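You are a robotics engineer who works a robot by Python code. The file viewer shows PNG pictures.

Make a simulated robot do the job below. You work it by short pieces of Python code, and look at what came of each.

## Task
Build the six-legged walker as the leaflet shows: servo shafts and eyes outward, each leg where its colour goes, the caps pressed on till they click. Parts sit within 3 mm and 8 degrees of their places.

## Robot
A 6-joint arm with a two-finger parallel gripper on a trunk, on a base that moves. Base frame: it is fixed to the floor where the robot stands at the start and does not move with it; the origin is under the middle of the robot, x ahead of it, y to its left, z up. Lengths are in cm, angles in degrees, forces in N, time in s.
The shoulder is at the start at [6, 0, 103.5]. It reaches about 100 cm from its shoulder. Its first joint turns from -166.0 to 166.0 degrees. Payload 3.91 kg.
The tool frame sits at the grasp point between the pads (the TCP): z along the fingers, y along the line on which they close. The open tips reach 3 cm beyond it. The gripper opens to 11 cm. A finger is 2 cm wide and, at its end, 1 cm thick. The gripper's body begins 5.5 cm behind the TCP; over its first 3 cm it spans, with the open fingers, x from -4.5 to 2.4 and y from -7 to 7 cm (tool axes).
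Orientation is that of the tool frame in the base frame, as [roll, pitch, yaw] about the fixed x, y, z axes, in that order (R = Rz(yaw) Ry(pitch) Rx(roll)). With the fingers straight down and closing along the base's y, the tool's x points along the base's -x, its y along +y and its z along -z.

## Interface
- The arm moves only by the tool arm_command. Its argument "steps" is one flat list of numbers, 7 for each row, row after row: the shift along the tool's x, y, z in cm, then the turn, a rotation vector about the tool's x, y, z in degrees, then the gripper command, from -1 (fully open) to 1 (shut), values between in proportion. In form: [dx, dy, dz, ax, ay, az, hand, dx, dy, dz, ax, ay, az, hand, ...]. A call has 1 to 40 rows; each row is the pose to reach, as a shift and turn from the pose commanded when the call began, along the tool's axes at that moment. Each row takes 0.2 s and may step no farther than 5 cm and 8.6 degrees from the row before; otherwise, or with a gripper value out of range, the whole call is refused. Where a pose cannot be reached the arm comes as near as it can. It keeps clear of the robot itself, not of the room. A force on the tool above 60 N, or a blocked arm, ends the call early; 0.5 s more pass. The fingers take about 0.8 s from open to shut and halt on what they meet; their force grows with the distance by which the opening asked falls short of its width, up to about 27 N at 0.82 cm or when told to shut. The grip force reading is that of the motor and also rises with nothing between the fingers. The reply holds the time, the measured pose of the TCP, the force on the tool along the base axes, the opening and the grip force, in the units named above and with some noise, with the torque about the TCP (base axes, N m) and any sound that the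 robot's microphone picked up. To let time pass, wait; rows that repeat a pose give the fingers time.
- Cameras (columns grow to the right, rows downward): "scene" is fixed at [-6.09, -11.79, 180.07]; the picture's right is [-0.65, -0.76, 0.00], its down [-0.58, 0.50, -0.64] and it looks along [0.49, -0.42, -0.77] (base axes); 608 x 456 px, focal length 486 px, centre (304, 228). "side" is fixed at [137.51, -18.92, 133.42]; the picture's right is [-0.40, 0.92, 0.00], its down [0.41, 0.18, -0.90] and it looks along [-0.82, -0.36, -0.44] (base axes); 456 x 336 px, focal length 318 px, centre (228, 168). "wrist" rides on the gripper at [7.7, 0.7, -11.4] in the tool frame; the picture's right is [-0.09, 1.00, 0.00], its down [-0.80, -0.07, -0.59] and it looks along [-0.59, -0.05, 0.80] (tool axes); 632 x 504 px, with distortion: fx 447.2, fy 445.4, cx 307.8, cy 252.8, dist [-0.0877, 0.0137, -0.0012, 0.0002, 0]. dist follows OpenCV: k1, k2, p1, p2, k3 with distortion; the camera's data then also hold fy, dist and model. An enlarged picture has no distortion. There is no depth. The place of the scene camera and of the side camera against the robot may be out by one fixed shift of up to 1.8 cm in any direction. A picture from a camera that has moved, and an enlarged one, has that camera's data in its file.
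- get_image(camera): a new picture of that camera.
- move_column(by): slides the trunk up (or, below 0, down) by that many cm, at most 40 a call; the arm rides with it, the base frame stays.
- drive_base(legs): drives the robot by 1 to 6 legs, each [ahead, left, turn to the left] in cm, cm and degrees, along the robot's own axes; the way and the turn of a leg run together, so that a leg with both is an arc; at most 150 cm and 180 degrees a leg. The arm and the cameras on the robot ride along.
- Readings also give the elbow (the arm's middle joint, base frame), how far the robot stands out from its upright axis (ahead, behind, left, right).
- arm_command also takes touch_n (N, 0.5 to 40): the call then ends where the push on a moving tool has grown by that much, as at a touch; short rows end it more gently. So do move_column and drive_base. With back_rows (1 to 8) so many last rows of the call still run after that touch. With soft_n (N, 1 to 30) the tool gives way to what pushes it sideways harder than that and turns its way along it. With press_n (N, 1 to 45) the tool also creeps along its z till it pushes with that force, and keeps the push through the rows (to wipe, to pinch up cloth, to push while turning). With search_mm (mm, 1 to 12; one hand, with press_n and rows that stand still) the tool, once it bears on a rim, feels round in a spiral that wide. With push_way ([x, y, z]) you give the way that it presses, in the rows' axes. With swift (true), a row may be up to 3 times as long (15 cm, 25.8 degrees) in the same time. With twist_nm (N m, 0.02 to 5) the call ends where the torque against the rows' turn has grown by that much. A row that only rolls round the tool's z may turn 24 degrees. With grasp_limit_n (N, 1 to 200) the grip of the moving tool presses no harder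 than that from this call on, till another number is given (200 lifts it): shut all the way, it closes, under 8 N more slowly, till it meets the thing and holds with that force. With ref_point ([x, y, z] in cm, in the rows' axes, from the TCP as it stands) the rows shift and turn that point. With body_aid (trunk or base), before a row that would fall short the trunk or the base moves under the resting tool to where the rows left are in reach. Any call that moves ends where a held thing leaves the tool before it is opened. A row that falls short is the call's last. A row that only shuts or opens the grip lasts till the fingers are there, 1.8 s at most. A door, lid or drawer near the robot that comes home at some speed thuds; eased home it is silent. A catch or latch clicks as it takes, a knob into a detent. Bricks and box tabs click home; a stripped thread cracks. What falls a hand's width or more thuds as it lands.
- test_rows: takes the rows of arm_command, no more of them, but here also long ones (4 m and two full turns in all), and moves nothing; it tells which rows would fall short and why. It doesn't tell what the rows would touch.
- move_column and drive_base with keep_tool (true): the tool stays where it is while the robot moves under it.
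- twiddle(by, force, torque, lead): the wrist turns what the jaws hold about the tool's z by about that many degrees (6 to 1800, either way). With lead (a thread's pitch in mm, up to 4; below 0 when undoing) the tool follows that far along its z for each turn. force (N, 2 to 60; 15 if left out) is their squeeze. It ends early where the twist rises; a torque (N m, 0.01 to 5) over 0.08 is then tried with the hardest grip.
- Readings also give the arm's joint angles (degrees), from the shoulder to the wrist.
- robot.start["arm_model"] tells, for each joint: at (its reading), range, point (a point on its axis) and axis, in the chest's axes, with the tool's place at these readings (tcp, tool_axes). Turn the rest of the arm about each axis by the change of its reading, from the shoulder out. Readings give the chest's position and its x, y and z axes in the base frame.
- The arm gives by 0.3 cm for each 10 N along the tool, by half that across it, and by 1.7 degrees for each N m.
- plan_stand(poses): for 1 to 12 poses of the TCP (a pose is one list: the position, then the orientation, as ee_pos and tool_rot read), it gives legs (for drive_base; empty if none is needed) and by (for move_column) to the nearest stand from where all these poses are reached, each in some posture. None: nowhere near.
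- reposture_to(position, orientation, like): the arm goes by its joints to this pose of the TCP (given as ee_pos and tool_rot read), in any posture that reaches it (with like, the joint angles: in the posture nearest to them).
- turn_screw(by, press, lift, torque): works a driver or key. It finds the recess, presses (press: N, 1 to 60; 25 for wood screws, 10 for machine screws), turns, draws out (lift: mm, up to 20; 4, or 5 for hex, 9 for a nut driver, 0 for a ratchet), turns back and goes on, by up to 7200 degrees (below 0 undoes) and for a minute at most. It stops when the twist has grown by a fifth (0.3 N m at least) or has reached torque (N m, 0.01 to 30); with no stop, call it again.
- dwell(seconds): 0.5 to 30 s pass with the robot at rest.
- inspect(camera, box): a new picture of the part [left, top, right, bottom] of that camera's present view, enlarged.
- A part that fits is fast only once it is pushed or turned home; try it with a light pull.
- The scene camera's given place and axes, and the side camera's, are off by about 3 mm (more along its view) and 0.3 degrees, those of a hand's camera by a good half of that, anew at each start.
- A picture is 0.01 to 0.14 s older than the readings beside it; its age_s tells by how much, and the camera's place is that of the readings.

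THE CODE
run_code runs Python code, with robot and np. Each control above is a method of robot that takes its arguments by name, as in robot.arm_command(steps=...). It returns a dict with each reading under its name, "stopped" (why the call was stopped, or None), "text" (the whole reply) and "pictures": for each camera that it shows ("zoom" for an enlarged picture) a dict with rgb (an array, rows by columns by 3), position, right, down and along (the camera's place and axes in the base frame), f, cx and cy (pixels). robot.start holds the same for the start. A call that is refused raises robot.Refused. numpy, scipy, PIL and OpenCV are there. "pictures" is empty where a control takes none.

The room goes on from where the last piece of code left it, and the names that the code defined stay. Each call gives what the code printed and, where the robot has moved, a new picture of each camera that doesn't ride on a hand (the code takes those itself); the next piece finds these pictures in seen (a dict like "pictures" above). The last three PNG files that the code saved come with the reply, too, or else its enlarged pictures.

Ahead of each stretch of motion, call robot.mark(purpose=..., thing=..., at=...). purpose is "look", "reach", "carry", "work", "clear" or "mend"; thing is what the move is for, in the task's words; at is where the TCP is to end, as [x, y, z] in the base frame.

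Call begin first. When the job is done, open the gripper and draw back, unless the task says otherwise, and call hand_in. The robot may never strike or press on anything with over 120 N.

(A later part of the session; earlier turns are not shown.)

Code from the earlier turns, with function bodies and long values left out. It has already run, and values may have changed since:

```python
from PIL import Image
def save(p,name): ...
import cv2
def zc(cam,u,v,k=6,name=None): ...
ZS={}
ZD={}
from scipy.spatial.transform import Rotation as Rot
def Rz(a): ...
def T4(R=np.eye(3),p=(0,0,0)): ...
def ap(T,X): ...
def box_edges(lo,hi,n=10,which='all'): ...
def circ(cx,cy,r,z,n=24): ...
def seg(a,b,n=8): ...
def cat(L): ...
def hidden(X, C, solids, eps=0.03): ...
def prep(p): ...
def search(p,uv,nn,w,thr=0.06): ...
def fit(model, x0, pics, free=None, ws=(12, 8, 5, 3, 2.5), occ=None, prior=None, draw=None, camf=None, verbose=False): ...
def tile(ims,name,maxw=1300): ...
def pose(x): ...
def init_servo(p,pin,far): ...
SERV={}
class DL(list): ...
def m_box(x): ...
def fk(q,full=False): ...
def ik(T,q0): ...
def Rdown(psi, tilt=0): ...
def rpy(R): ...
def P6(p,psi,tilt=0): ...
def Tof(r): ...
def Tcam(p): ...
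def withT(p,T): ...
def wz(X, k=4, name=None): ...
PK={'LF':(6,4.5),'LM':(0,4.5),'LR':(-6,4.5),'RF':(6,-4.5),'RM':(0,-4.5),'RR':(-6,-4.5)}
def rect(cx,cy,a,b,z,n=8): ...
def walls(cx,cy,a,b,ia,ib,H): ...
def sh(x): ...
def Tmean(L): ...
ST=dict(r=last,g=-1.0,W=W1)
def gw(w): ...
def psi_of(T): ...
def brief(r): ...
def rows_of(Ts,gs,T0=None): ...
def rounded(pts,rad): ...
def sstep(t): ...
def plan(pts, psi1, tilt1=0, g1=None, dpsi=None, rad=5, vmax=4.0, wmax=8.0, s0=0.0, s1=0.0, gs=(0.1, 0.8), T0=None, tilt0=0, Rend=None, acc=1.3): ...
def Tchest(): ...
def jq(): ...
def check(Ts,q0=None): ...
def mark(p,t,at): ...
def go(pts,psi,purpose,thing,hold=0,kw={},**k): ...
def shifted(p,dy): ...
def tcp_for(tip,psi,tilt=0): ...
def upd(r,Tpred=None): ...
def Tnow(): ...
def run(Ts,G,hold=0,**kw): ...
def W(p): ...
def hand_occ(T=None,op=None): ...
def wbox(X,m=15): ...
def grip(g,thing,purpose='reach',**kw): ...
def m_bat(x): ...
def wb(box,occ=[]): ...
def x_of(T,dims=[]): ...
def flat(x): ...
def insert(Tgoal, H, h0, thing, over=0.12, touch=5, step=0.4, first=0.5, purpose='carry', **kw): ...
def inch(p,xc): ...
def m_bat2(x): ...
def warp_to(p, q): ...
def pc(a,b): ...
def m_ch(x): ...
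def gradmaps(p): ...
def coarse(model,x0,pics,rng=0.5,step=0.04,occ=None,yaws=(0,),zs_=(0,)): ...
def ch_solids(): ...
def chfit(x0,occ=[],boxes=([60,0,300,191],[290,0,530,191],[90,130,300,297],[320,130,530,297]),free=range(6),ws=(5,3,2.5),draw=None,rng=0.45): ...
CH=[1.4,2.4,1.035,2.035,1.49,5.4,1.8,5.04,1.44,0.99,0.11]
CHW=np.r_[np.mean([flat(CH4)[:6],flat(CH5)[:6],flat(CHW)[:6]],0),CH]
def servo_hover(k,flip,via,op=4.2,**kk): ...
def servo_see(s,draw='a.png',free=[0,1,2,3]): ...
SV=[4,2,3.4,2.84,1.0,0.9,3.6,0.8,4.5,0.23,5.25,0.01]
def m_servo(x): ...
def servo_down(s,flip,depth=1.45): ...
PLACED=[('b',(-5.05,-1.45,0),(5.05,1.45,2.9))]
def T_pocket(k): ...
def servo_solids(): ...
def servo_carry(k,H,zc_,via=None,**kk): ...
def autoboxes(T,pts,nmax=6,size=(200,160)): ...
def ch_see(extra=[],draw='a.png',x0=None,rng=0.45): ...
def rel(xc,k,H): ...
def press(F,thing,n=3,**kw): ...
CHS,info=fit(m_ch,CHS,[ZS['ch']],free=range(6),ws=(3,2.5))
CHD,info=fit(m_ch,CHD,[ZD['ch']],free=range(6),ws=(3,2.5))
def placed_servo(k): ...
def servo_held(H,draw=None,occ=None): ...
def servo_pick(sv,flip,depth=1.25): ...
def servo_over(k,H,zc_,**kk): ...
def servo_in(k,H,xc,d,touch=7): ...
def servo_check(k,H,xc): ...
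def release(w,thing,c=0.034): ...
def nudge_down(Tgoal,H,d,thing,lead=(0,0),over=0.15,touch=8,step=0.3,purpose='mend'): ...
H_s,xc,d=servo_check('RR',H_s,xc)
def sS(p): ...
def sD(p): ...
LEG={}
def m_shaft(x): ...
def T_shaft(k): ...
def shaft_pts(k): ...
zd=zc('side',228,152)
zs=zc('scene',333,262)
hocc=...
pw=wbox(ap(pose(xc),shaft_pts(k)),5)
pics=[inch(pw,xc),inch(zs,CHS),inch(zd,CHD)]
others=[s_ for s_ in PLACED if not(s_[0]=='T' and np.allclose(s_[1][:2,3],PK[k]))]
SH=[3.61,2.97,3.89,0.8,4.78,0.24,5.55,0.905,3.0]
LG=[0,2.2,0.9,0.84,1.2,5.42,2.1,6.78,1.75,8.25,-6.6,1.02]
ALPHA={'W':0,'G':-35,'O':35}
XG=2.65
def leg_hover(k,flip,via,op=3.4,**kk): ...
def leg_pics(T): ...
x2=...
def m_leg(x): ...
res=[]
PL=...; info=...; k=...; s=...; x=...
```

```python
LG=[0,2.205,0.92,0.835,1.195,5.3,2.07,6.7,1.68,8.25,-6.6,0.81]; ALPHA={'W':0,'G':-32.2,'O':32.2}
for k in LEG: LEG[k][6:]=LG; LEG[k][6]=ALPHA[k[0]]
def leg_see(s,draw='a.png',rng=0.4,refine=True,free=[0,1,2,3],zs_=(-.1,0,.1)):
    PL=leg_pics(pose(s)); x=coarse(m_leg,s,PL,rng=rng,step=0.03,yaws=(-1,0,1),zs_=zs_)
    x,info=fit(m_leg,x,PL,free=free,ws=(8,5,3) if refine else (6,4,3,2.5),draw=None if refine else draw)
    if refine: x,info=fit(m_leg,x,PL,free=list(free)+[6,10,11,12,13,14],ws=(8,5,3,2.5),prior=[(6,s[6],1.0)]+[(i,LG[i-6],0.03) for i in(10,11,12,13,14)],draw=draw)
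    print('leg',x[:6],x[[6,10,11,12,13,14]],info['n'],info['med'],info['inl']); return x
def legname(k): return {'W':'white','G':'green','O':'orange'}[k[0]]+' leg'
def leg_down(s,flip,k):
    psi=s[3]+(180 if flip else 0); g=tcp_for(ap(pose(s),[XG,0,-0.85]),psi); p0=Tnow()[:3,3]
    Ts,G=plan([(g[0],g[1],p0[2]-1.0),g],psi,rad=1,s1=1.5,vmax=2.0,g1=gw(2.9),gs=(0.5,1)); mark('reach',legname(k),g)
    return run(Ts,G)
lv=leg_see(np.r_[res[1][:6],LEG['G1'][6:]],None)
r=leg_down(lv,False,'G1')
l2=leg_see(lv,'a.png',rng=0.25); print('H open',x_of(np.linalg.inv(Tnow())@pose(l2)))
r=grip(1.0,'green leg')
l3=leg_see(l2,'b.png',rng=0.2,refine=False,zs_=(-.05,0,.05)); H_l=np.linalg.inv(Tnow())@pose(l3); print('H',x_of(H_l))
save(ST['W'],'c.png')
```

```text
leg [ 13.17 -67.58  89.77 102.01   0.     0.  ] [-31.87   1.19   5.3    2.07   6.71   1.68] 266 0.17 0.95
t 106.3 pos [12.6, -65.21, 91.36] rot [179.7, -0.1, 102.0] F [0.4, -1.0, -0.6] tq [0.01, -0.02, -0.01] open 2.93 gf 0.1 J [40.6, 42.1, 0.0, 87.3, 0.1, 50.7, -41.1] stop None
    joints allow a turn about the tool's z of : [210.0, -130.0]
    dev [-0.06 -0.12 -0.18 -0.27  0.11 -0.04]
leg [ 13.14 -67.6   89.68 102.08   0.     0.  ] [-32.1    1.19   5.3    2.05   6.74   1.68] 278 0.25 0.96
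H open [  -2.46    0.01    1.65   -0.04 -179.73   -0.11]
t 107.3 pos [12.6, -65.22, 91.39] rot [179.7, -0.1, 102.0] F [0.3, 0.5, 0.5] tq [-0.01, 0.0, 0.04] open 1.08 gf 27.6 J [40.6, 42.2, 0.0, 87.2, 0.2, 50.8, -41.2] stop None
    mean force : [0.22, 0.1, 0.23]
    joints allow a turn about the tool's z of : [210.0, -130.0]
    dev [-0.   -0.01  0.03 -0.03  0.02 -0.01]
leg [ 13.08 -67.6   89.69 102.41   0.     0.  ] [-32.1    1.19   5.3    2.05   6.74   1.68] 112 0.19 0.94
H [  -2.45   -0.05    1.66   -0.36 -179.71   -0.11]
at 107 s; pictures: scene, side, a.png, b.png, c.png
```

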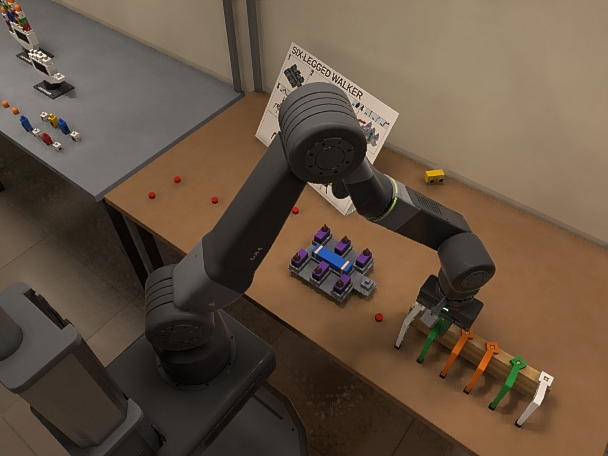

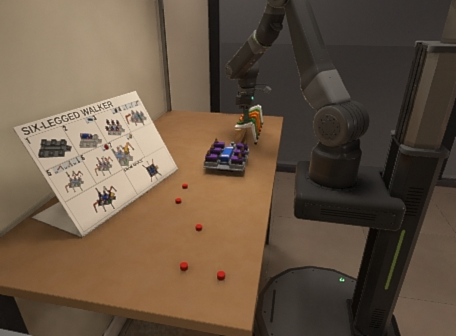

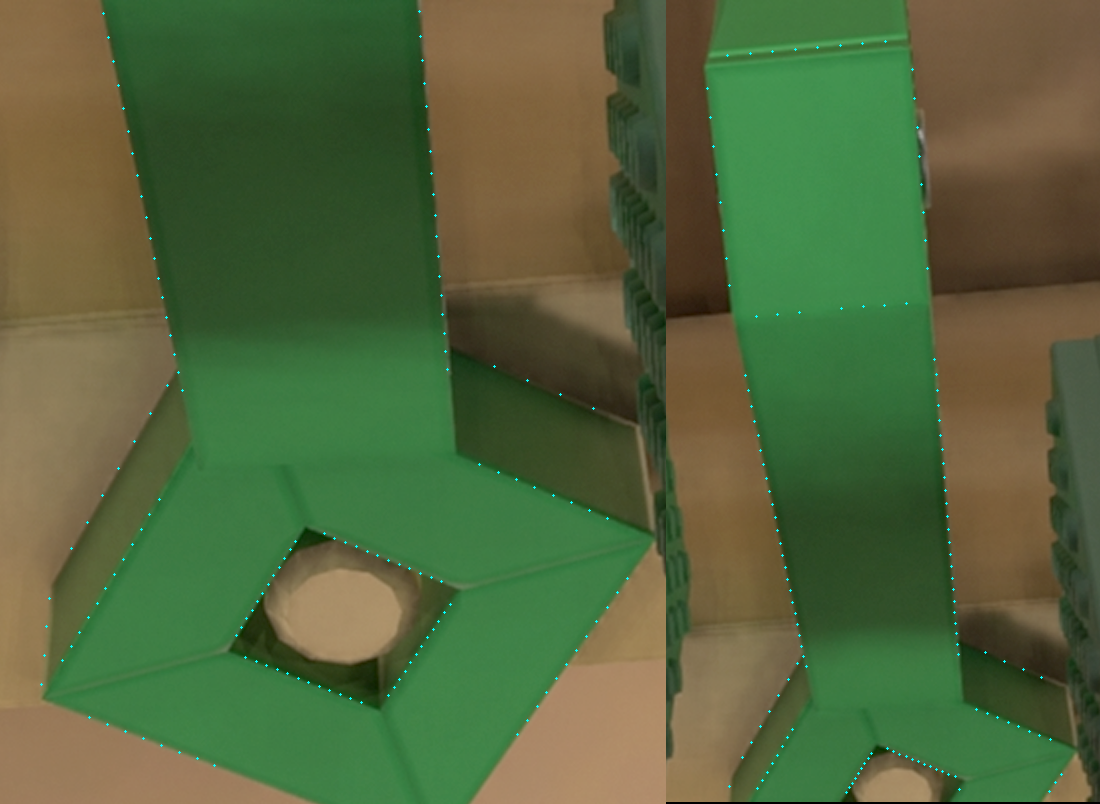

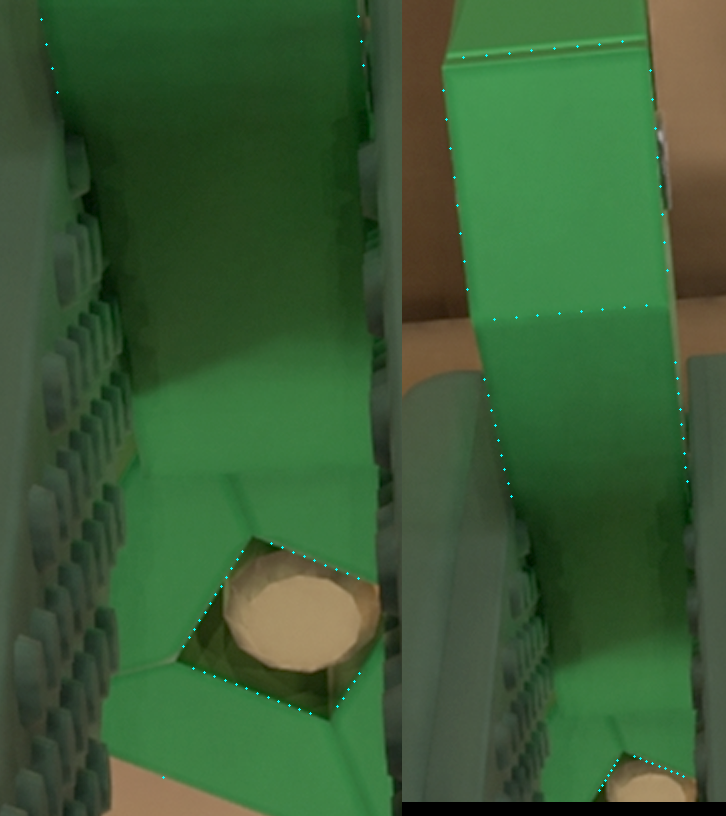

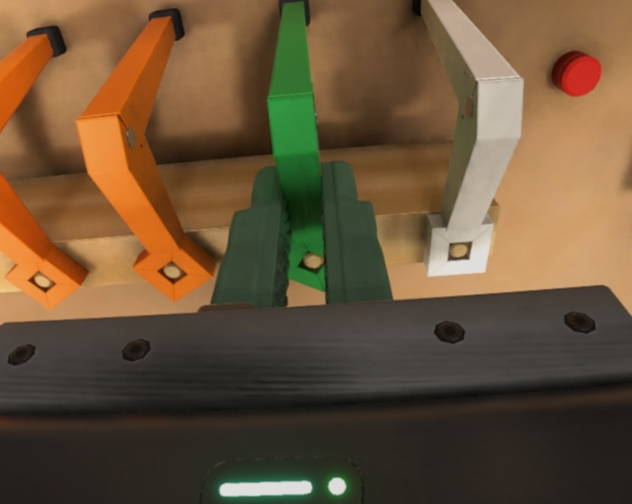

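```python
ZSEAT=4.81
def T_leg(k,al): return T4(np.eye(3),(0,0,ZSEAT))@T_shaft(k)@T4(Rz(-al))
def leg_solids(x): 
    s=m_leg(x)[3]; return s+[('b',(7.5,-.7,-7.6),(9,.7,-6.5)),('b',(0.8,-.68,-0.9),(5.5,.68,0.3))]
def leg_held(H,dims,draw=None):
    x=leg_see(x_of(Tnow()@H,dims),draw,rng=0.12,refine=False,zs_=(-.04,0,.04)); H2=np.linalg.inv(Tnow())@pose(x); print('held',x_of(H2)); return H2
def leg_rel(xc,k,H,dims): return x_of(np.linalg.inv(pose(xc)@T_leg(k,dims[0]))@Tnow()@H)
def leg_over(k,name,H,dims,pts,hov=2.15,**kk):
    Tt=T4(np.eye(3),(0,0,hov))@pose(CHW)@T_leg(k,dims[0])@np.linalg.inv(H); p0=Tnow()[:3,3]; pt=Tt[:3,3]
    r=go(pts(p0,pt)+[pt],psi_of(Tt),'carry',name,Rend=Tt[:3,:3],**kk)
    return leg_meas(k,H,dims,'a.png','b.png')
def leg_meas(k,H,dims,da=None,db=None):
    H=leg_held(H,dims,db); xc=ch_see([('T',Tnow()@H,leg_solids(np.r_[np.zeros(6),dims]))],draw=da); d=leg_rel(xc,k,H,dims); print('rel',d); return H,xc,d
PLACED[1:]=[('T',T_pocket(k),[('b',(-2.06,-1.06,0),(2.06,1.06,3.65)),('c',1,0,0.95,3.6,3.95),('b',(0.53,-.47,3.6),(1.47,.47,5.65))]) for k in PK]
PLACED[0]=('b',(-5.06,-1.46,0),(5.06,1.46,3.05)); PLACED.append(('b',(8.8,-1.2,0),(11.2,1.2,2.7)))
OUT=np.array([np.cos(np.radians(102.1)),np.sin(np.radians(102.1)),0]); UP=np.array([0,0,1.])
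dims=l2[6:]
H_l,xc,d=leg_over('RF','green leg',H_l,dims,lambda p0,pt:[p0+3.6*UP,p0+5*UP+4.5*OUT,pt+2.6*UP],rad=[1.6,3,2.0],s0=9,s1=1.2,vmax=3.0,acc=1.0)
save(ST['W'],'c.png')
```

```text
rows 13 ik err 0.0 q end [ 18.  24. 117.   0.  40. -51.] min [ 18.  21.  86.   0.  40. -51.] max [ 43.  42. 117.   0.  55. -41.]
t 110.9 pos [32.25, -55.54, 93.47] rot [179.9, -0.3, 134.0] F [0.2, -0.3, -0.1] tq [-0.01, -0.03, 0.01] open 1.08 gf 27.2 J [18.0, 23.5, 0.0, 116.8, -0.4, 40.0, -50.2] stop None
    joints allow a turn about the tool's z of : [220.0, -120.0]
    dev [ 0.01  0.05 -0.1   0.26  0.2  -0.2 ]
leg [ 33.95 -57.4   91.87 134.16   0.13  -0.1 ] [-32.1    1.19   5.3    2.05   6.74   1.68] 112 0.38 0.88
held [  -2.45   -0.05    1.66   -0.22 -179.71   -0.12]
chassis [  40.9   -61.7    84.9  -167.82    0.43    0.82] {'n': 73, 'med': 0.23, 'inl': 0.9, 'sd': array([0.05, 0.02, 0.08, 0.12, 0.16, 0.3 ])}
rel [-0.01 -0.24  2.29 -0.12  0.6  -0.9 ]
at 111 s; pictures: scene, side, b.png, a.png, c.png
```

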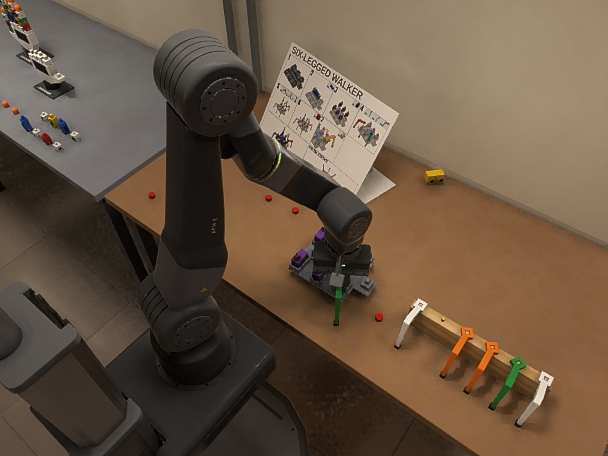

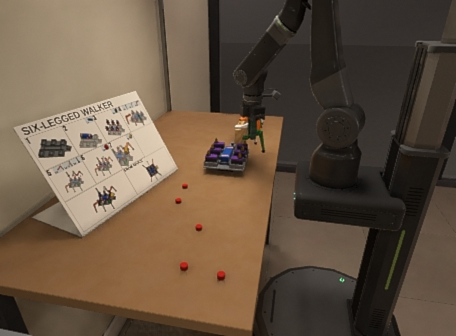

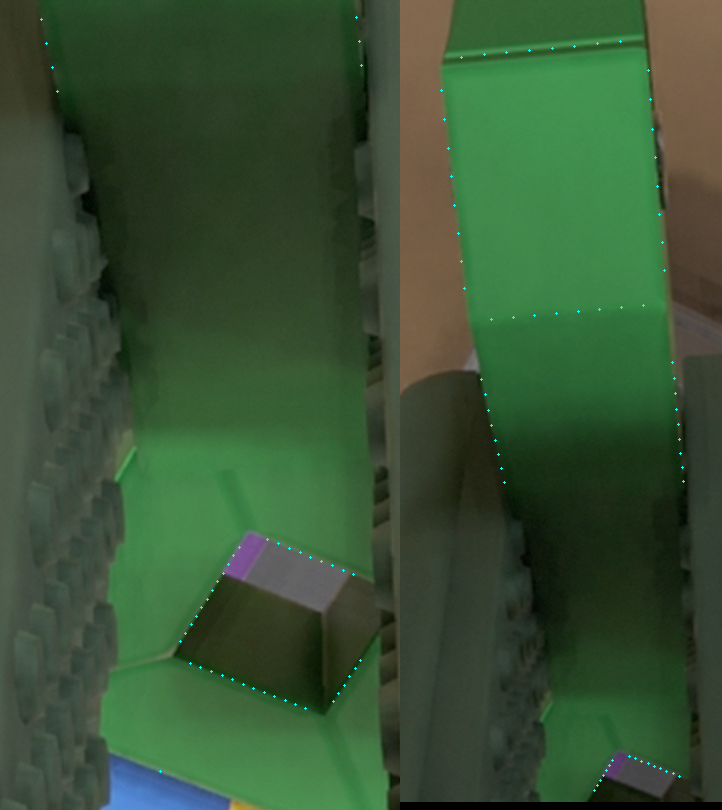

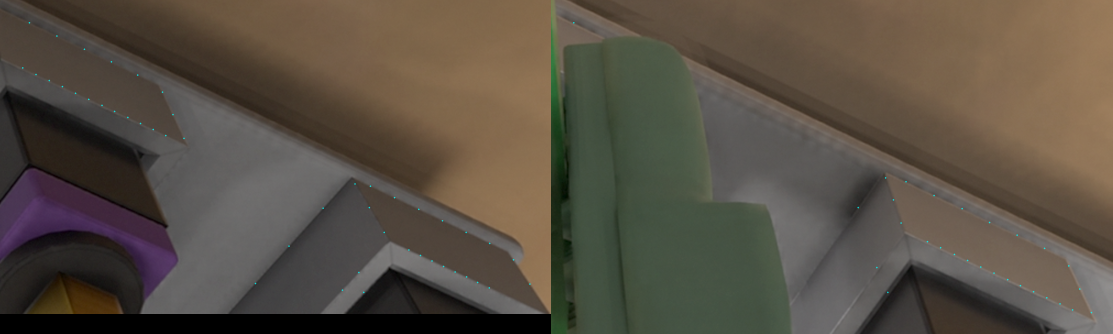

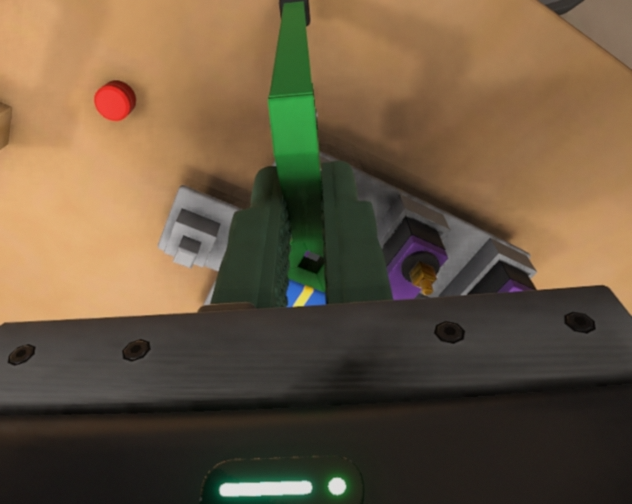

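```python
HP=[10.0,1.1,1.5,0.5,2.42,12.0,2.5,7.8,7.0]
def post_edges(hp):
    cx,a,hh,b,h2,px,py,lx,ly=hp
    b1=((cx-a,-a,0),(cx+a,a,hh)); b2=((cx-b,-b,hh),(cx+b,b,h2))
    E=[box_edges(*b1,n=8),box_edges(*b2,n=5)]
    return E,[('b',*b1),('b',*b2)]
def m_post(x):
    E,sol=post_edges(x[6:15]); P,Tn=cat(E); return pose(x),P,Tn,sol
pw=wbox(ap(pose(CHW),[[a,b,c] for a in(8.5,11.5) for b in(-1.5,1.5) for c in(0,2.6)]),6)
pics=[inch(ZS['ch'],CHS),inch(ZD['ch'],CHD)]
x,info=fit(m_post,np.r_[np.zeros(6),HP],pics,free=[1,6,7,8,9,10],occ=ch_solids(),ws=(6,4,3,2.5),draw='a.png'); print(x[[1,6,7,8,9,10]],info)
Image.fromarray((255*(pw['rgb']/255.)**0.7).astype(np.uint8)).save('b.png')
```

```text
[ 0.01 10.    1.08  1.36  0.49  2.46] {'n': 228, 'med': 0.18, 'inl': 0.96, 'sd': array([0.01, 0.  , 0.  , 0.01, 0.01, 0.02])}
at 111 s; pictures: a.png, b.png
```

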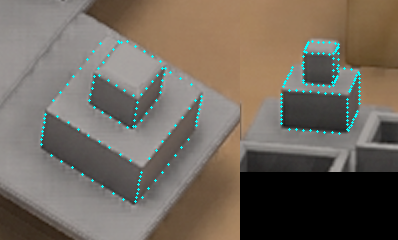

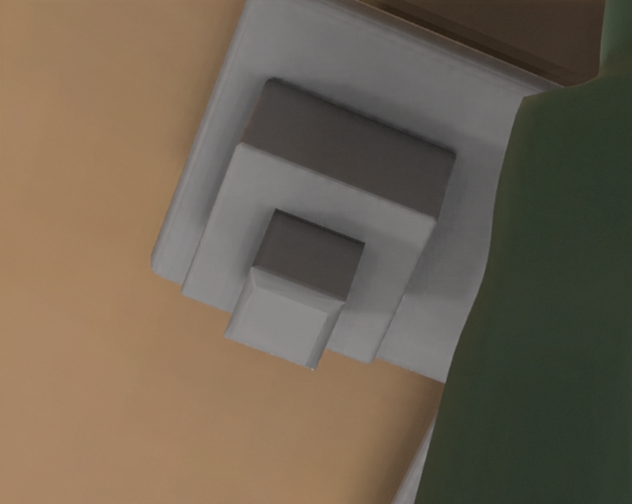

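```python
HP=[10.0,1.09,1.39,0.5,2.45,12.0,2.5,7.8,7.0]
SOFF={k:np.zeros(3) for k in PK}; SOFF['RM']=np.array([0.02,0.03,0]); SOFF['RF']=np.array([-0.01,0.03,0]); SOFF['LF']=np.array([0.02,-0.03,0])
FULL={}
def build_full(skip=()):
    _,P,Tn,sol=m_ch(np.r_[np.zeros(6),CH]); E=[(P,Tn)]; sol=list(sol)
    e,s_=post_edges(HP); E+=e; sol+=s_
    for k in PK:
        T=T4(np.eye(3),SOFF[k])@T_shaft(k); _,P,Tn,s_=m_shaft(np.r_[np.zeros(6),SH]); 
        keep=(np.arange(len(P))%2==0)&~((np.abs(P[:,2]-(SH[0]-.02))<1e-6)&(np.abs(Tn[:,2])<.5))&~(np.abs(P[:,2]-(SH[2]-.02))<1e-6)
        E.append((ap(T,P[keep]),Tn[keep]@T[:3,:3].T)); sol.append(('T',T,s_))
    sol.append(PLACED[0]); P,Tn=cat(E); FULL['m']=(P,Tn,sol)
build_full()
def m_full(x): return (pose(x),)+FULL['m']
EXTRA=[]   # legs and caps already on, chassis frame
def ch_see(extra=[],draw='a.png',x0=None,rng=0.4):
    x0=np.array(CHW[:6]) if x0 is None else np.array(x0[:6]); x0[4:6]=0.08
    occ=[('T',pose(x0),EXTRA)]+extra; T,P,_,sol=m_full(x0); C=W(ST['W'])['position']; Pw=ap(T,P)
    vis=~hidden(Pw,C,occ+hand_occ()+[('T',T,sol)])
    PC=[wb(b,occ) for b in autoboxes(T,P[vis],nmax=7,size=(150,120))]; ST['PC']=PC; ims=DL()
    x=coarse(m_full,x0,PC,rng=rng,step=0.03,zs_=(-.1,0,.1))
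    x,info=fit(m_full,x,PC,ws=(7,5,3,2.5),draw=ims,prior=[(4,.08,.03),(5,.08,.03)]); print('chassis',x[:6],info['n'],info['med'],info['inl'],info.get('sd'))
    if draw: tile([cv2.resize(i,None,fx=.45,fy=.45,interpolation=cv2.INTER_AREA) for i in ims],draw,1500)
    return x
H_l,xc,d=leg_meas('RF',H_l,dims,'a.png')
```

```text
leg [ 33.95 -57.41  91.87 134.17   0.13  -0.1 ] [-32.1    1.19   5.3    2.05   6.74   1.68] 112 0.33 0.9
held [  -2.45   -0.05    1.66   -0.23 -179.71   -0.12]
chassis [  40.83  -61.68   84.96 -168.05   -0.      0.25] 256 0.48 0.89 [0.   0.   0.01 0.02 0.05 0.05]
rel [-0.01 -0.21  2.13  0.12  0.35 -0.23]
at 111 s; pictures: a.png
```

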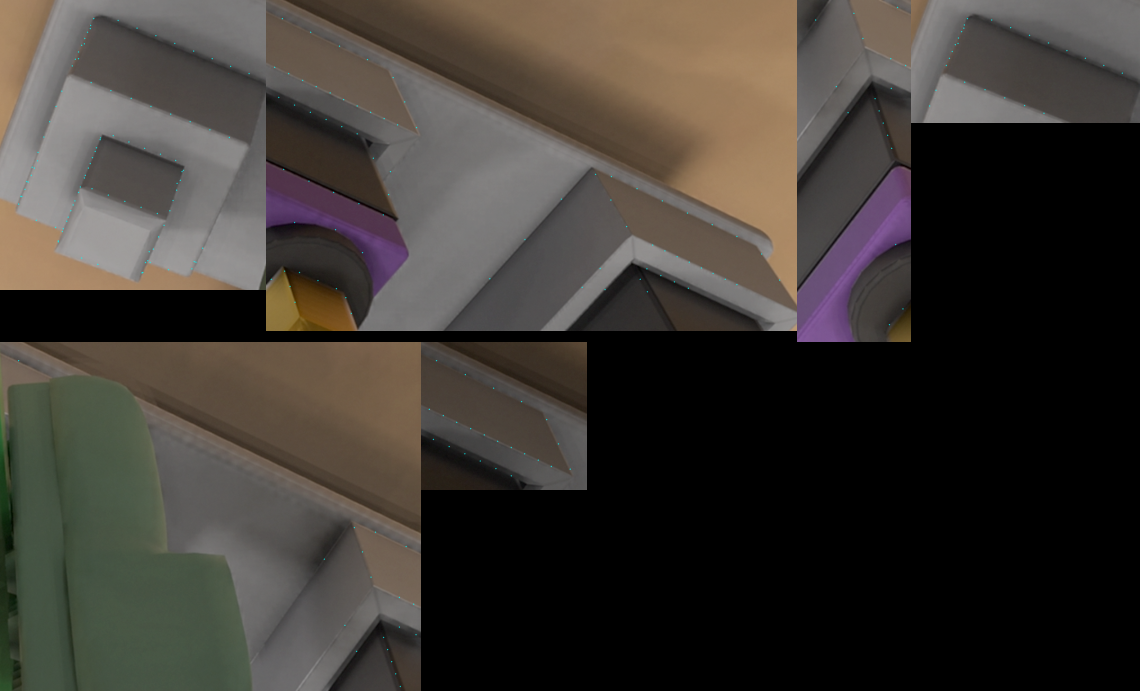

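```python
def leg_in(k,name,H,dims,xc,d,touch=4):
    Tg=pose(flat(xc))@T4(np.eye(3),SOFF[k])@T_leg(k,dims[0])
    r=insert(Tg,H,d[2],name,over=0.15,first=0.35,touch=touch,step=0.3)
    return leg_meas(k,H,dims,None,'a.png')
H_l,xc,d=leg_in('RF','green leg',H_l,dims,xc,d)
save(ST['W'],'b.png')
```

```text
t 113.0 pos [32.28, -55.68, 92.16] rot [179.8, 0.1, 134.0] F [-1.1, 0.3, -1.5] tq [-0.01, 0.0, -0.03] open 1.08 gf 27.4 J [18.4, 25.6, 0.0, 117.2, 0.3, 37.2, -51.2] stop stopped in row 8: the force on the tool changed by as much as was asked; the commanded pose now lies on the row's line, as far along as the tool got
    joints allow a turn about the tool's z of : [220.0, -120.0]
    stopped in row 8 : the force on the tool changed by as much as was asked; the commanded pose now lies on the row's line, as far along as the tool got
leg [ 33.96 -57.47  90.55 134.18   0.08   0.24] [-32.1    1.19   5.3    2.05   6.74   1.68] 113 0.22 0.96
held [  -2.45   -0.06    1.65   -0.15 -179.71   -0.12]
chassis [  40.95  -61.6    85.01 -167.9     0.08    0.08] 157 0.49 0.83 [0.   0.   0.01 0.02 0.02 0.02]
rel [-0.03 -0.04  0.75 -0.02  0.11  0.13]
at 113 s; pictures: scene, side, a.png, b.png
```

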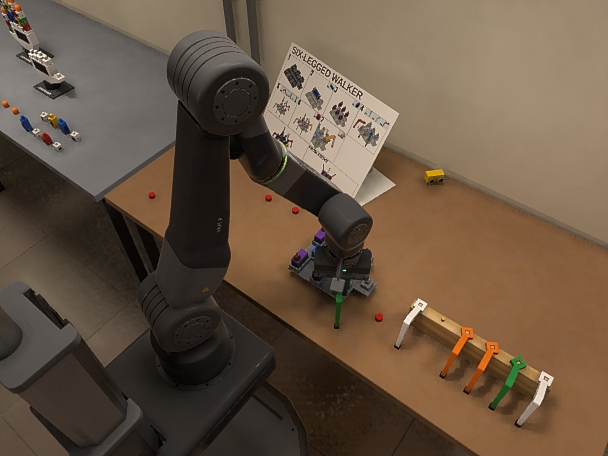

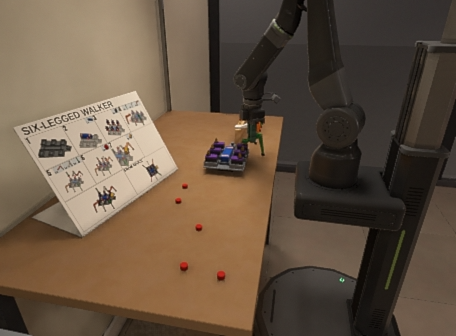

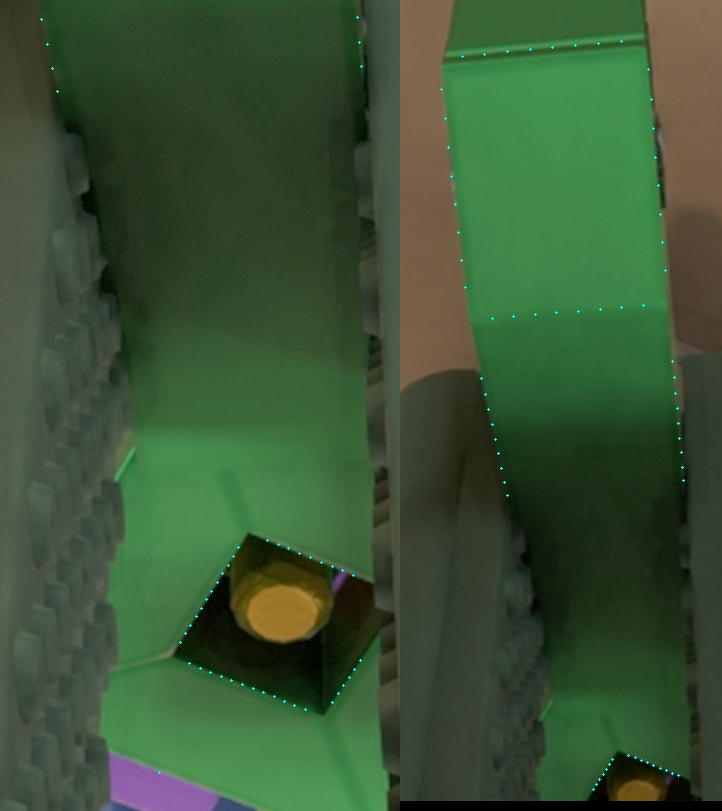

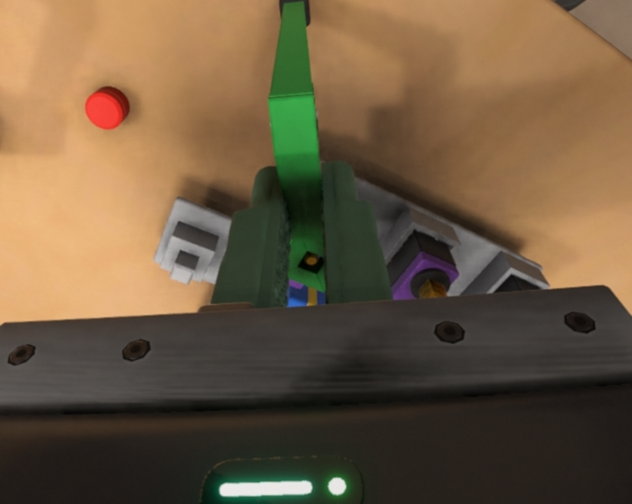

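```python
def leg_nudge(name,H,dxy,dz,touch=6,step=0.25,purpose='carry'):
    T=Tnow(); A=(T@H)[:3,:3]; sft=A@np.array([dxy[0],dxy[1],0]); n=int(np.ceil(dz/step))
    Ts=[T4(np.eye(3),sft+[0,0,0.0])@T]+[T4(np.eye(3),sft-[0,0,z])@T for z in np.linspace(0,dz,n+1)[1:]]
    mark(purpose,name,Ts[-1][:3,3]); return run(Ts,[ST['g']]*len(Ts),touch_n=touch)
r=leg_nudge('green leg',H_l,(0.05,0.025),0.75+0.2)
H_l,xc,d=leg_meas('RF',H_l,dims,None,'a.png')
zs=zc('scene',345,300,7); zd=zc('side',250,150,7); tile([zs['rgb'],zd['rgb']],'b.png')
```

```text
t 114.8 pos [32.06, -55.65, 91.34] rot [179.9, 0.0, 134.0] F [-0.1, -0.6, 1.9] tq [0.0, 0.05, 0.02] open 1.08 gf 27.1 J [18.6, 26.8, 0.0, 117.5, 0.1, 35.7, -51.2] stop stopped in row 5: the force on the tool changed by as much as was asked; the commanded pose now lies on the row's line, as far along as the tool got
    joints allow a turn about the tool's z of : [220.0, -120.0]
    stopped in row 5 : the force on the tool changed by as much as was asked; the commanded pose now lies on the row's line, as far along as the tool got
leg [ 33.77 -57.47  89.72 134.1    0.18   0.14] [-32.1    1.19   5.3    2.05   6.74   1.68] 111 0.4 0.89
held [  -2.45   -0.06    1.66   -0.07 -179.71   -0.12]
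chassis [  40.88  -61.62   84.9  -168.06    0.08    0.14] 144 0.56 0.82 [0.   0.01 0.01 0.04 0.02 0.06]
rel [0.07 0.06 0.03 0.06 0.25 0.  ]
at 115 s; pictures: scene, side, a.png, b.png
```

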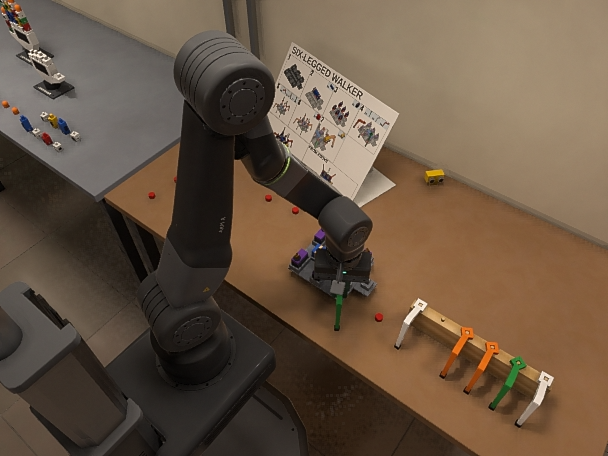

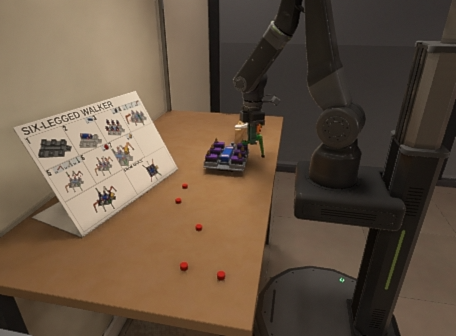

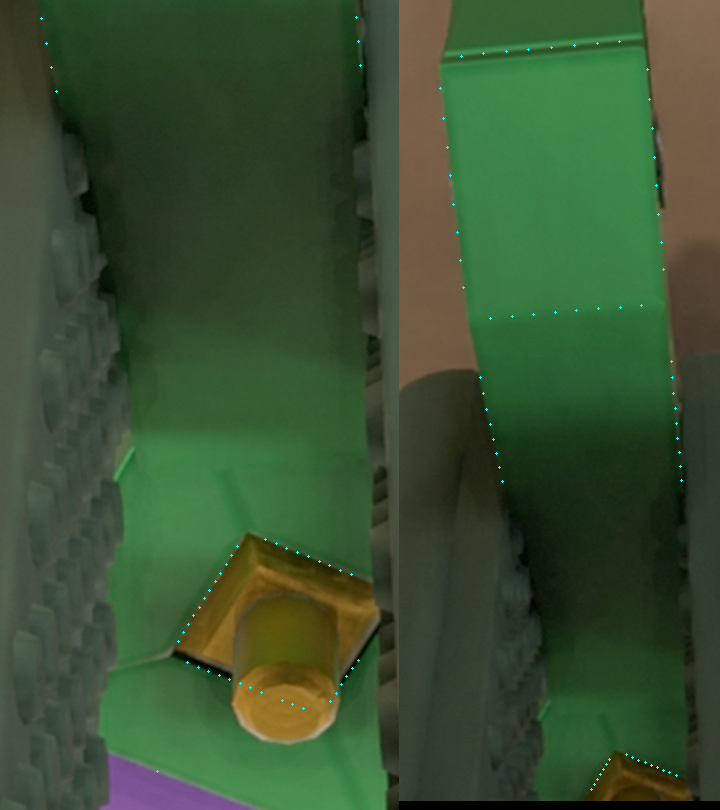

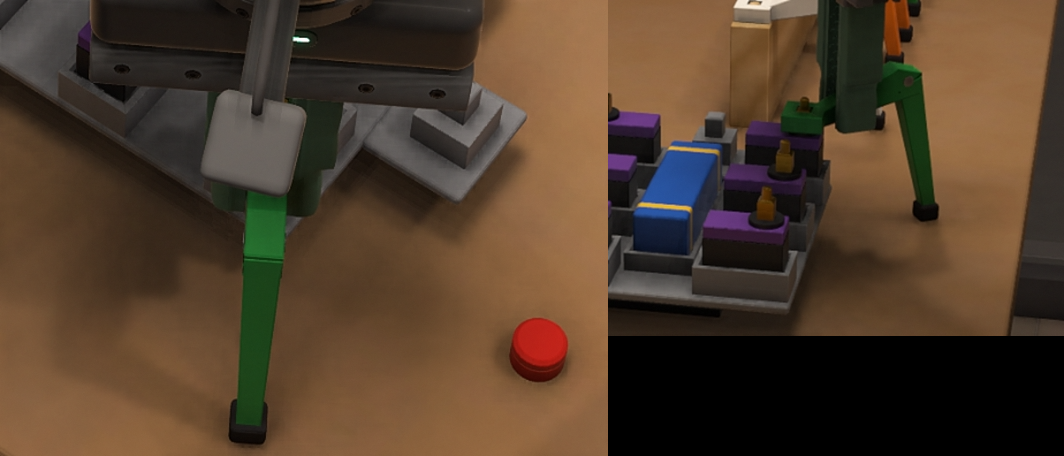

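```python
def placed_leg(k,dims): EXTRA.append(('T',T_leg(k,dims[0]),leg_solids(np.r_[np.zeros(6),dims])))
r=release(3.2,'green leg'); placed_leg('RF',dims)
pw=wbox(ap(Tnow()@H_l,[[a,b,c] for a in(-1.6,2) for b in(-1.6,1.6) for c in(-.9,.8)]),6); save(pw,'b.png')
s=leg_hover('W1',False,lambda p0,pt:[(p0[0],p0[1],97.3),(pt[0],pt[1],97.3)],rad=2.5,s0=4,vmax=3.5)
lv=leg_see(s); print(lv[:4]-s[:4])
```

```text
t 115.9 pos [32.07, -55.65, 91.36] rot [179.9, 0.0, 134.0] F [0.3, 0.0, -0.2] tq [-0.02, 0.0, 0.03] open 3.21 gf 0.0 J [18.6, 26.8, 0.0, 117.5, 0.1, 35.8, -51.3] stop None
    mean force : [-0.01, -0.39, 0.43]
    joints allow a turn about the tool's z of : [220.0, -120.0]
    dev [ 0.01 -0.01  0.02 -0.02  0.01  0.  ]
rows 10 ik err 0.0 q end [ 35.  35.  93.  -0.  52. -36.] min [ 19.  20.  93.  -0.  37. -51.] max [ 35.  35. 117.   0.  54. -36.]
t 118.5 pos [17.98, -64.09, 94.96] rot [-179.9, -0.2, 102.1] F [0.7, 0.3, -0.8] tq [-0.01, 0.0, 0.02] open 3.39 gf 0.0 J [35.2, 35.0, 0.0, 93.1, -0.2, 51.9, -35.7] stop None
    joints allow a turn about the tool's z of : [200.0, -130.0]
    dev [-0.04 -0.07  0.04  0.13  0.18  0.28]
leg [ 18.46 -66.31  89.81 102.12   0.     0.  ] [0.11 1.21 5.23 2.07 6.69 1.69] 295 0.18 0.93
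[-0.07  0.23  0.1  -0.26]
at 119 s; pictures: scene, side, b.png, a.png
```

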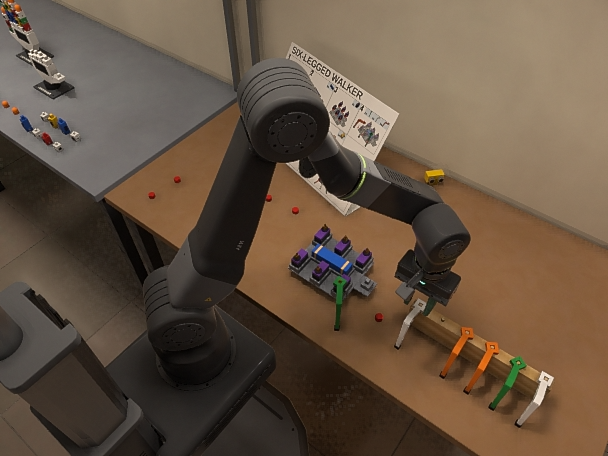

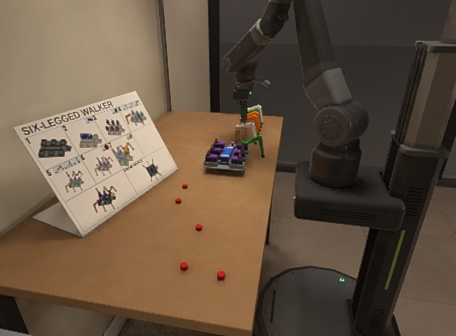

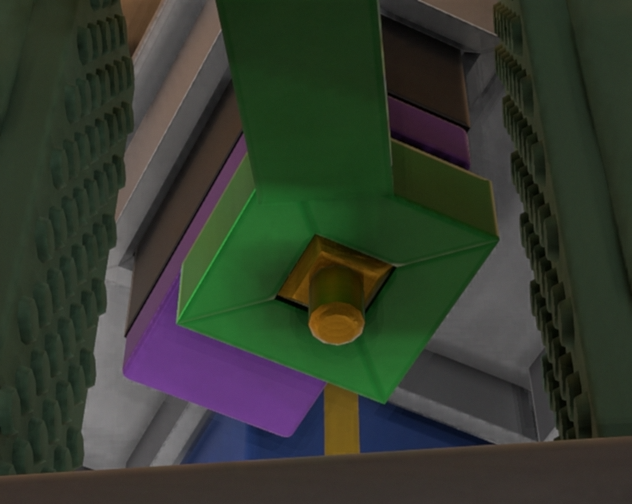

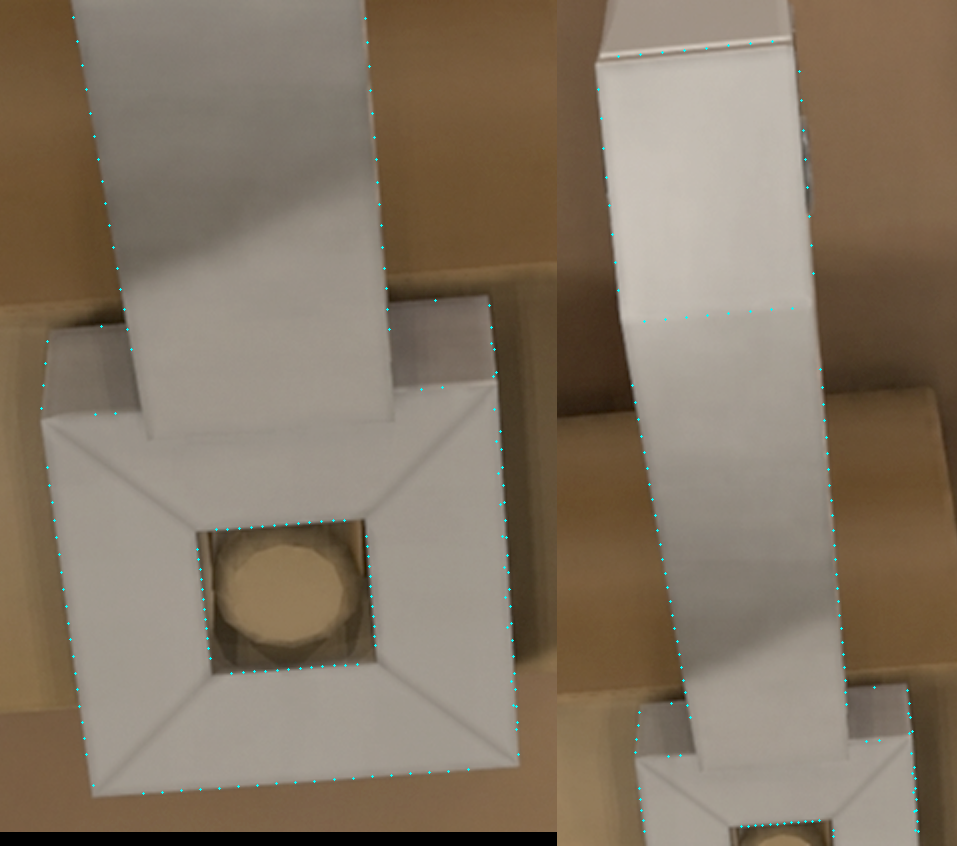

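```python
from scipy.spatial import cKDTree
def cloud(sol,res=0.3):
    out=[]
    for s_ in sol:
        if s_[0]=='T': out.append(ap(s_[1],cloud(s_[2],res))); continue
        if s_[0]=='c': lo=np.array([s_[1]-s_[3],s_[2]-s_[3],s_[4]]);hi=np.array([s_[1]+s_[3],s_[2]+s_[3],s_[5]])
        else: lo=np.array(s_[1],float);hi=np.array(s_[2],float)
        g=[np.linspace(lo[i],hi[i],max(2,int(np.ceil((hi[i]-lo[i])/res))+1)) for i in range(3)]
        G=np.stack(np.meshgrid(*g,indexing='ij'),-1); m=np.ones(G.shape[:3],bool); m[1:-1,1:-1,1:-1]=False; P=G[m]
        if s_[0]=='c':
            q=P[:,:2]-[s_[1],s_[2]]; n=np.linalg.norm(q,axis=1,keepdims=True); P[:,:2]=[s_[1],s_[2]]+q*np.minimum(1,s_[3]/np.maximum(n,1e-9))
        out.append(P)
    return np.vstack(out)
def leg_body(dims): return m_leg(np.r_[np.zeros(6),dims])[3]+[('b',(7.5,-.65,-7.5),(8.9,.65,-6.6)),('b',(3,-.6,-0.5),(6,.6,1.0)),('T',T4(Rot.from_euler('y',79.5,degrees=True).as_matrix(),(6.7,0,1.7)),[('b',(0,-.6,-1.4),(4,.6,0))])]
ONRACK={'W1','O1','O2','G2','W2'}; ONW={'RF':dims.copy()}; CAPSON=[]
def world(skip=()):
    sol=[('T',pose(CHW),FULL['m'][2]+[('b',(-7.9,-7.1,-.5),(7.9,7.1,0)),('b',(7.8,-2.5,-.5),(12,2.5,0))]+[('T',T_leg(k,d_[0]),leg_body(d_)) for k,d_ in ONW.items()]+[('T',T_shaft(k),[('c',0,0,.85,4.8,6.1)]) for k in CAPSON])]
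    sol+=[('T',pose(LEG[k]),leg_body(LEG[k][6:])) for k in ONRACK if k not in skip]
    sol+=[('T',T4(Rz(12.3),(5.3,-69.4,82.2)),[('b',(-15.3,-1.2,0),(15.3,1.2,6.55))]),('c',24.8,-61.2,.85,82.2,83.4)]
    return cKDTree(cloud(sol))
def hand_cloud(op):
    o=op/2; return cloud([('b',(-.9,o,-5.5),(1.1,o+1.05,2.65)),('b',(-.9,-o-1.05,-5.5),(1.1,-o,2.65)),('b',(-.9,o,-5.5),(1.1,o+1.75,0.7)),('b',(-.9,-o-1.75,-5.5),(1.1,-o,0.7))],0.4),cloud([('b',(-4.5,-7,-8.5),(2.4,7,-5.5)),('b',(5.8,-1.3,-13.5),(10,2.7,-9.3))],0.8)
def clear(Ts,G,H=None,body=None,skip=()):
    tree=world(skip); out=[]; Tp=Tnow(); held=None if H is None else ap(H,cloud(body,0.35))
    for T,g in zip(Ts,G):
        op=max((1-g)*5.5,ST['r']['opening'] if H is not None else 0); f,b=hand_cloud(op); P=np.vstack([f,b]+([held] if H is not None else [])); m=9
        for t in(0.5,1):
            d=np.linalg.inv(Tp)@T; Tm=Tp@T4(Rot.from_rotvec(Rot.from_matrix(d[:3,:3]).as_rotvec()*t).as_matrix(),d[:3,3]*t)
            m=min(m,tree.query(ap(Tm,P),distance_upper_bound=9)[0].min())
        out.append(m); Tp=T
    print('clearance',np.round(out,1)); return np.array(out)
def leg_pick(lv,flip,k):
    r=leg_down(lv,flip,k); l2=leg_see(lv,None,rng=0.25)
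    Ho=np.linalg.inv(Tnow())@pose(l2)
    if abs(Ho[1,3])>0.35: raise Exception('off')
    r=grip(1.0,legname(k))
    if not 0.95<r['opening']<1.3: raise Exception('grip')
    l3=leg_see(l2,'b.png',rng=0.2,refine=False,zs_=(-.05,0,.05)); H=np.linalg.inv(Tnow())@pose(l3); print('H',x_of(Ho),x_of(H)); ONRACK.discard(k); return H,l2[6:].copy()
def leg_plan(k,H,dims,pts,hov=2.15,**kk):
    Tt=T4(np.eye(3),(0,0,hov))@pose(CHW)@T_leg(k,dims[0])@np.linalg.inv(H); p0=Tnow()[:3,3]; pt=Tt[:3,3]
    Ts,G=plan(pts(p0,pt)+[pt],psi_of(Tt),Rend=Tt[:3,:3],**kk); check(Ts); clear(Ts,G,H,leg_body(dims))
    print(robot.test_rows(steps=rows_of(Ts[:40],G[:40]))['text']); return Ts,G
U=np.array([np.cos(np.radians(12.1)),np.sin(np.radians(12.1)),0])
H_l,dims=leg_pick(lv,False,'W1')
Ts,G=leg_plan('RM',H_l,dims,lambda p0,pt:[p0+4.2*UP,pt-13*U+3.8*OUT+3.4*UP,pt-3*U+3.6*OUT+3.2*UP,pt+1.8*UP],rad=[2,5,3,1.2],s0=4,s1=1.2,vmax=3.0,acc=1.0)
```

```text
t 120.3 pos [17.99, -63.83, 91.57] rot [179.7, 0.1, 102.3] F [-0.6, 0.5, 0.4] tq [0.02, 0.02, -0.01] open 2.88 gf 0.0 J [35.7, 38.1, 0.0, 94.9, 0.4, 47.1, -36.7] stop None
    joints allow a turn about the tool's z of : [200.0, -130.0]
    dev [ 0.02  0.04  0.05 -0.35 -0.12 -0.07]
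leg [ 18.46 -66.47  89.73 101.95   0.     0.  ] [0.28 1.2  5.25 2.06 6.72 1.69] 286 0.2 0.92
t 121.1 pos [17.98, -63.84, 91.59] rot [179.6, 0.2, 102.3] F [0.1, -0.1, -0.5] tq [-0.02, -0.01, 0.03] open 1.09 gf 27.1 J [35.8, 38.1, 0.0, 94.8, 0.5, 47.2, -36.8] stop None
    mean force : [0.08, 0.13, 0.27]
    joints allow a turn about the tool's z of : [200.0, -130.0]
    dev [-0.    0.    0.04 -0.25 -0.09 -0.04]
leg [ 18.5  -66.43  89.77 102.12   0.     0.  ] [0.28 1.2  5.25 2.06 6.72 1.69] 98 0.24 0.93
H [  -2.72   -0.09    1.86    0.21 -179.83    0.06] [  -2.69   -0.05    1.85    0.06 -179.7     0.1 ]
rows 14 ik err 0.0 q end [  5.  20. 122.   0.  38.  -6.] min [  5.  13.  94.   0.  38. -37.] max [ 36.  37. 122.   0.  52.  -6.]
clearance [0.5 1.9 3.7 4.7 5.7 4.3 3.  2.5 2.5 3.  3.2 2.4 1.2 0.6]
every row is in reach
at 121 s; pictures: scene, side, b.png
```

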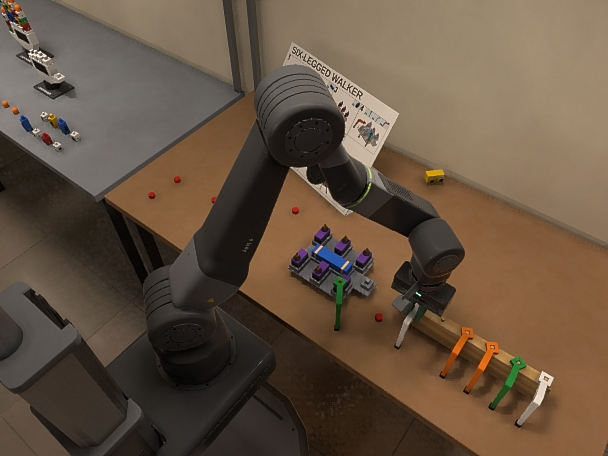

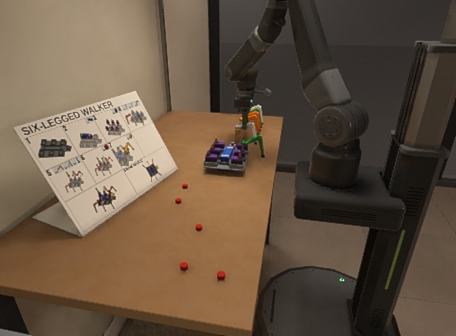

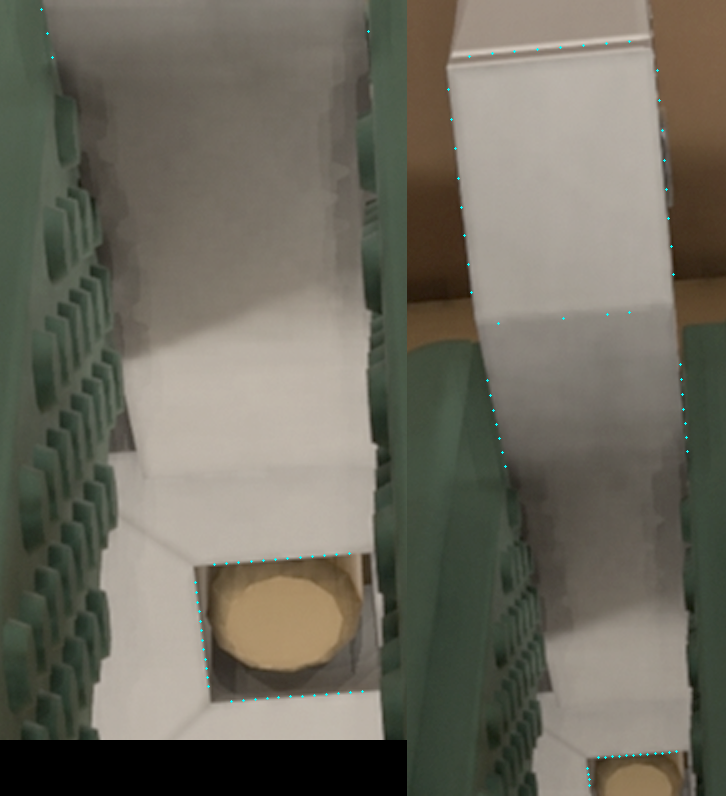

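```python
mark('carry','white leg',Ts[-1][:3,3]); r=run(Ts,G)
H_l,xc,d=leg_meas('RM',H_l,dims,'a.png'); save(ST['W'],'b.png')
```

```text
t 124.9 pos [39.55, -53.56, 93.69] rot [179.9, 0.2, 101.7] F [-0.1, 0.5, -1.5] tq [0.06, 0.0, -0.01] open 1.09 gf 27.1 J [4.6, 19.7, 0.0, 122.1, 0.3, 38.0, -5.1] stop None
    joints allow a turn about the tool's z of : [170.0, -160.0]
    dev [ 0.22 -0.07 -0.04  0.13 -0.11  0.19]
leg [ 40.03 -56.25  91.89 101.66   0.13   0.11] [0.28 1.2  5.25 2.06 6.72 1.69] 101 0.17 0.88
held [  -2.69   -0.05    1.85    0.04 -179.7     0.1 ]
chassis [  40.98  -61.59   84.97 -167.82    0.42    0.14] 253 0.61 0.76 [0.   0.   0.01 0.02 0.04 0.03]
rel [-0.13 -0.22  2.14 -0.24  0.27 -0.31]
at 125 s; pictures: scene, side, a.png, b.png
```

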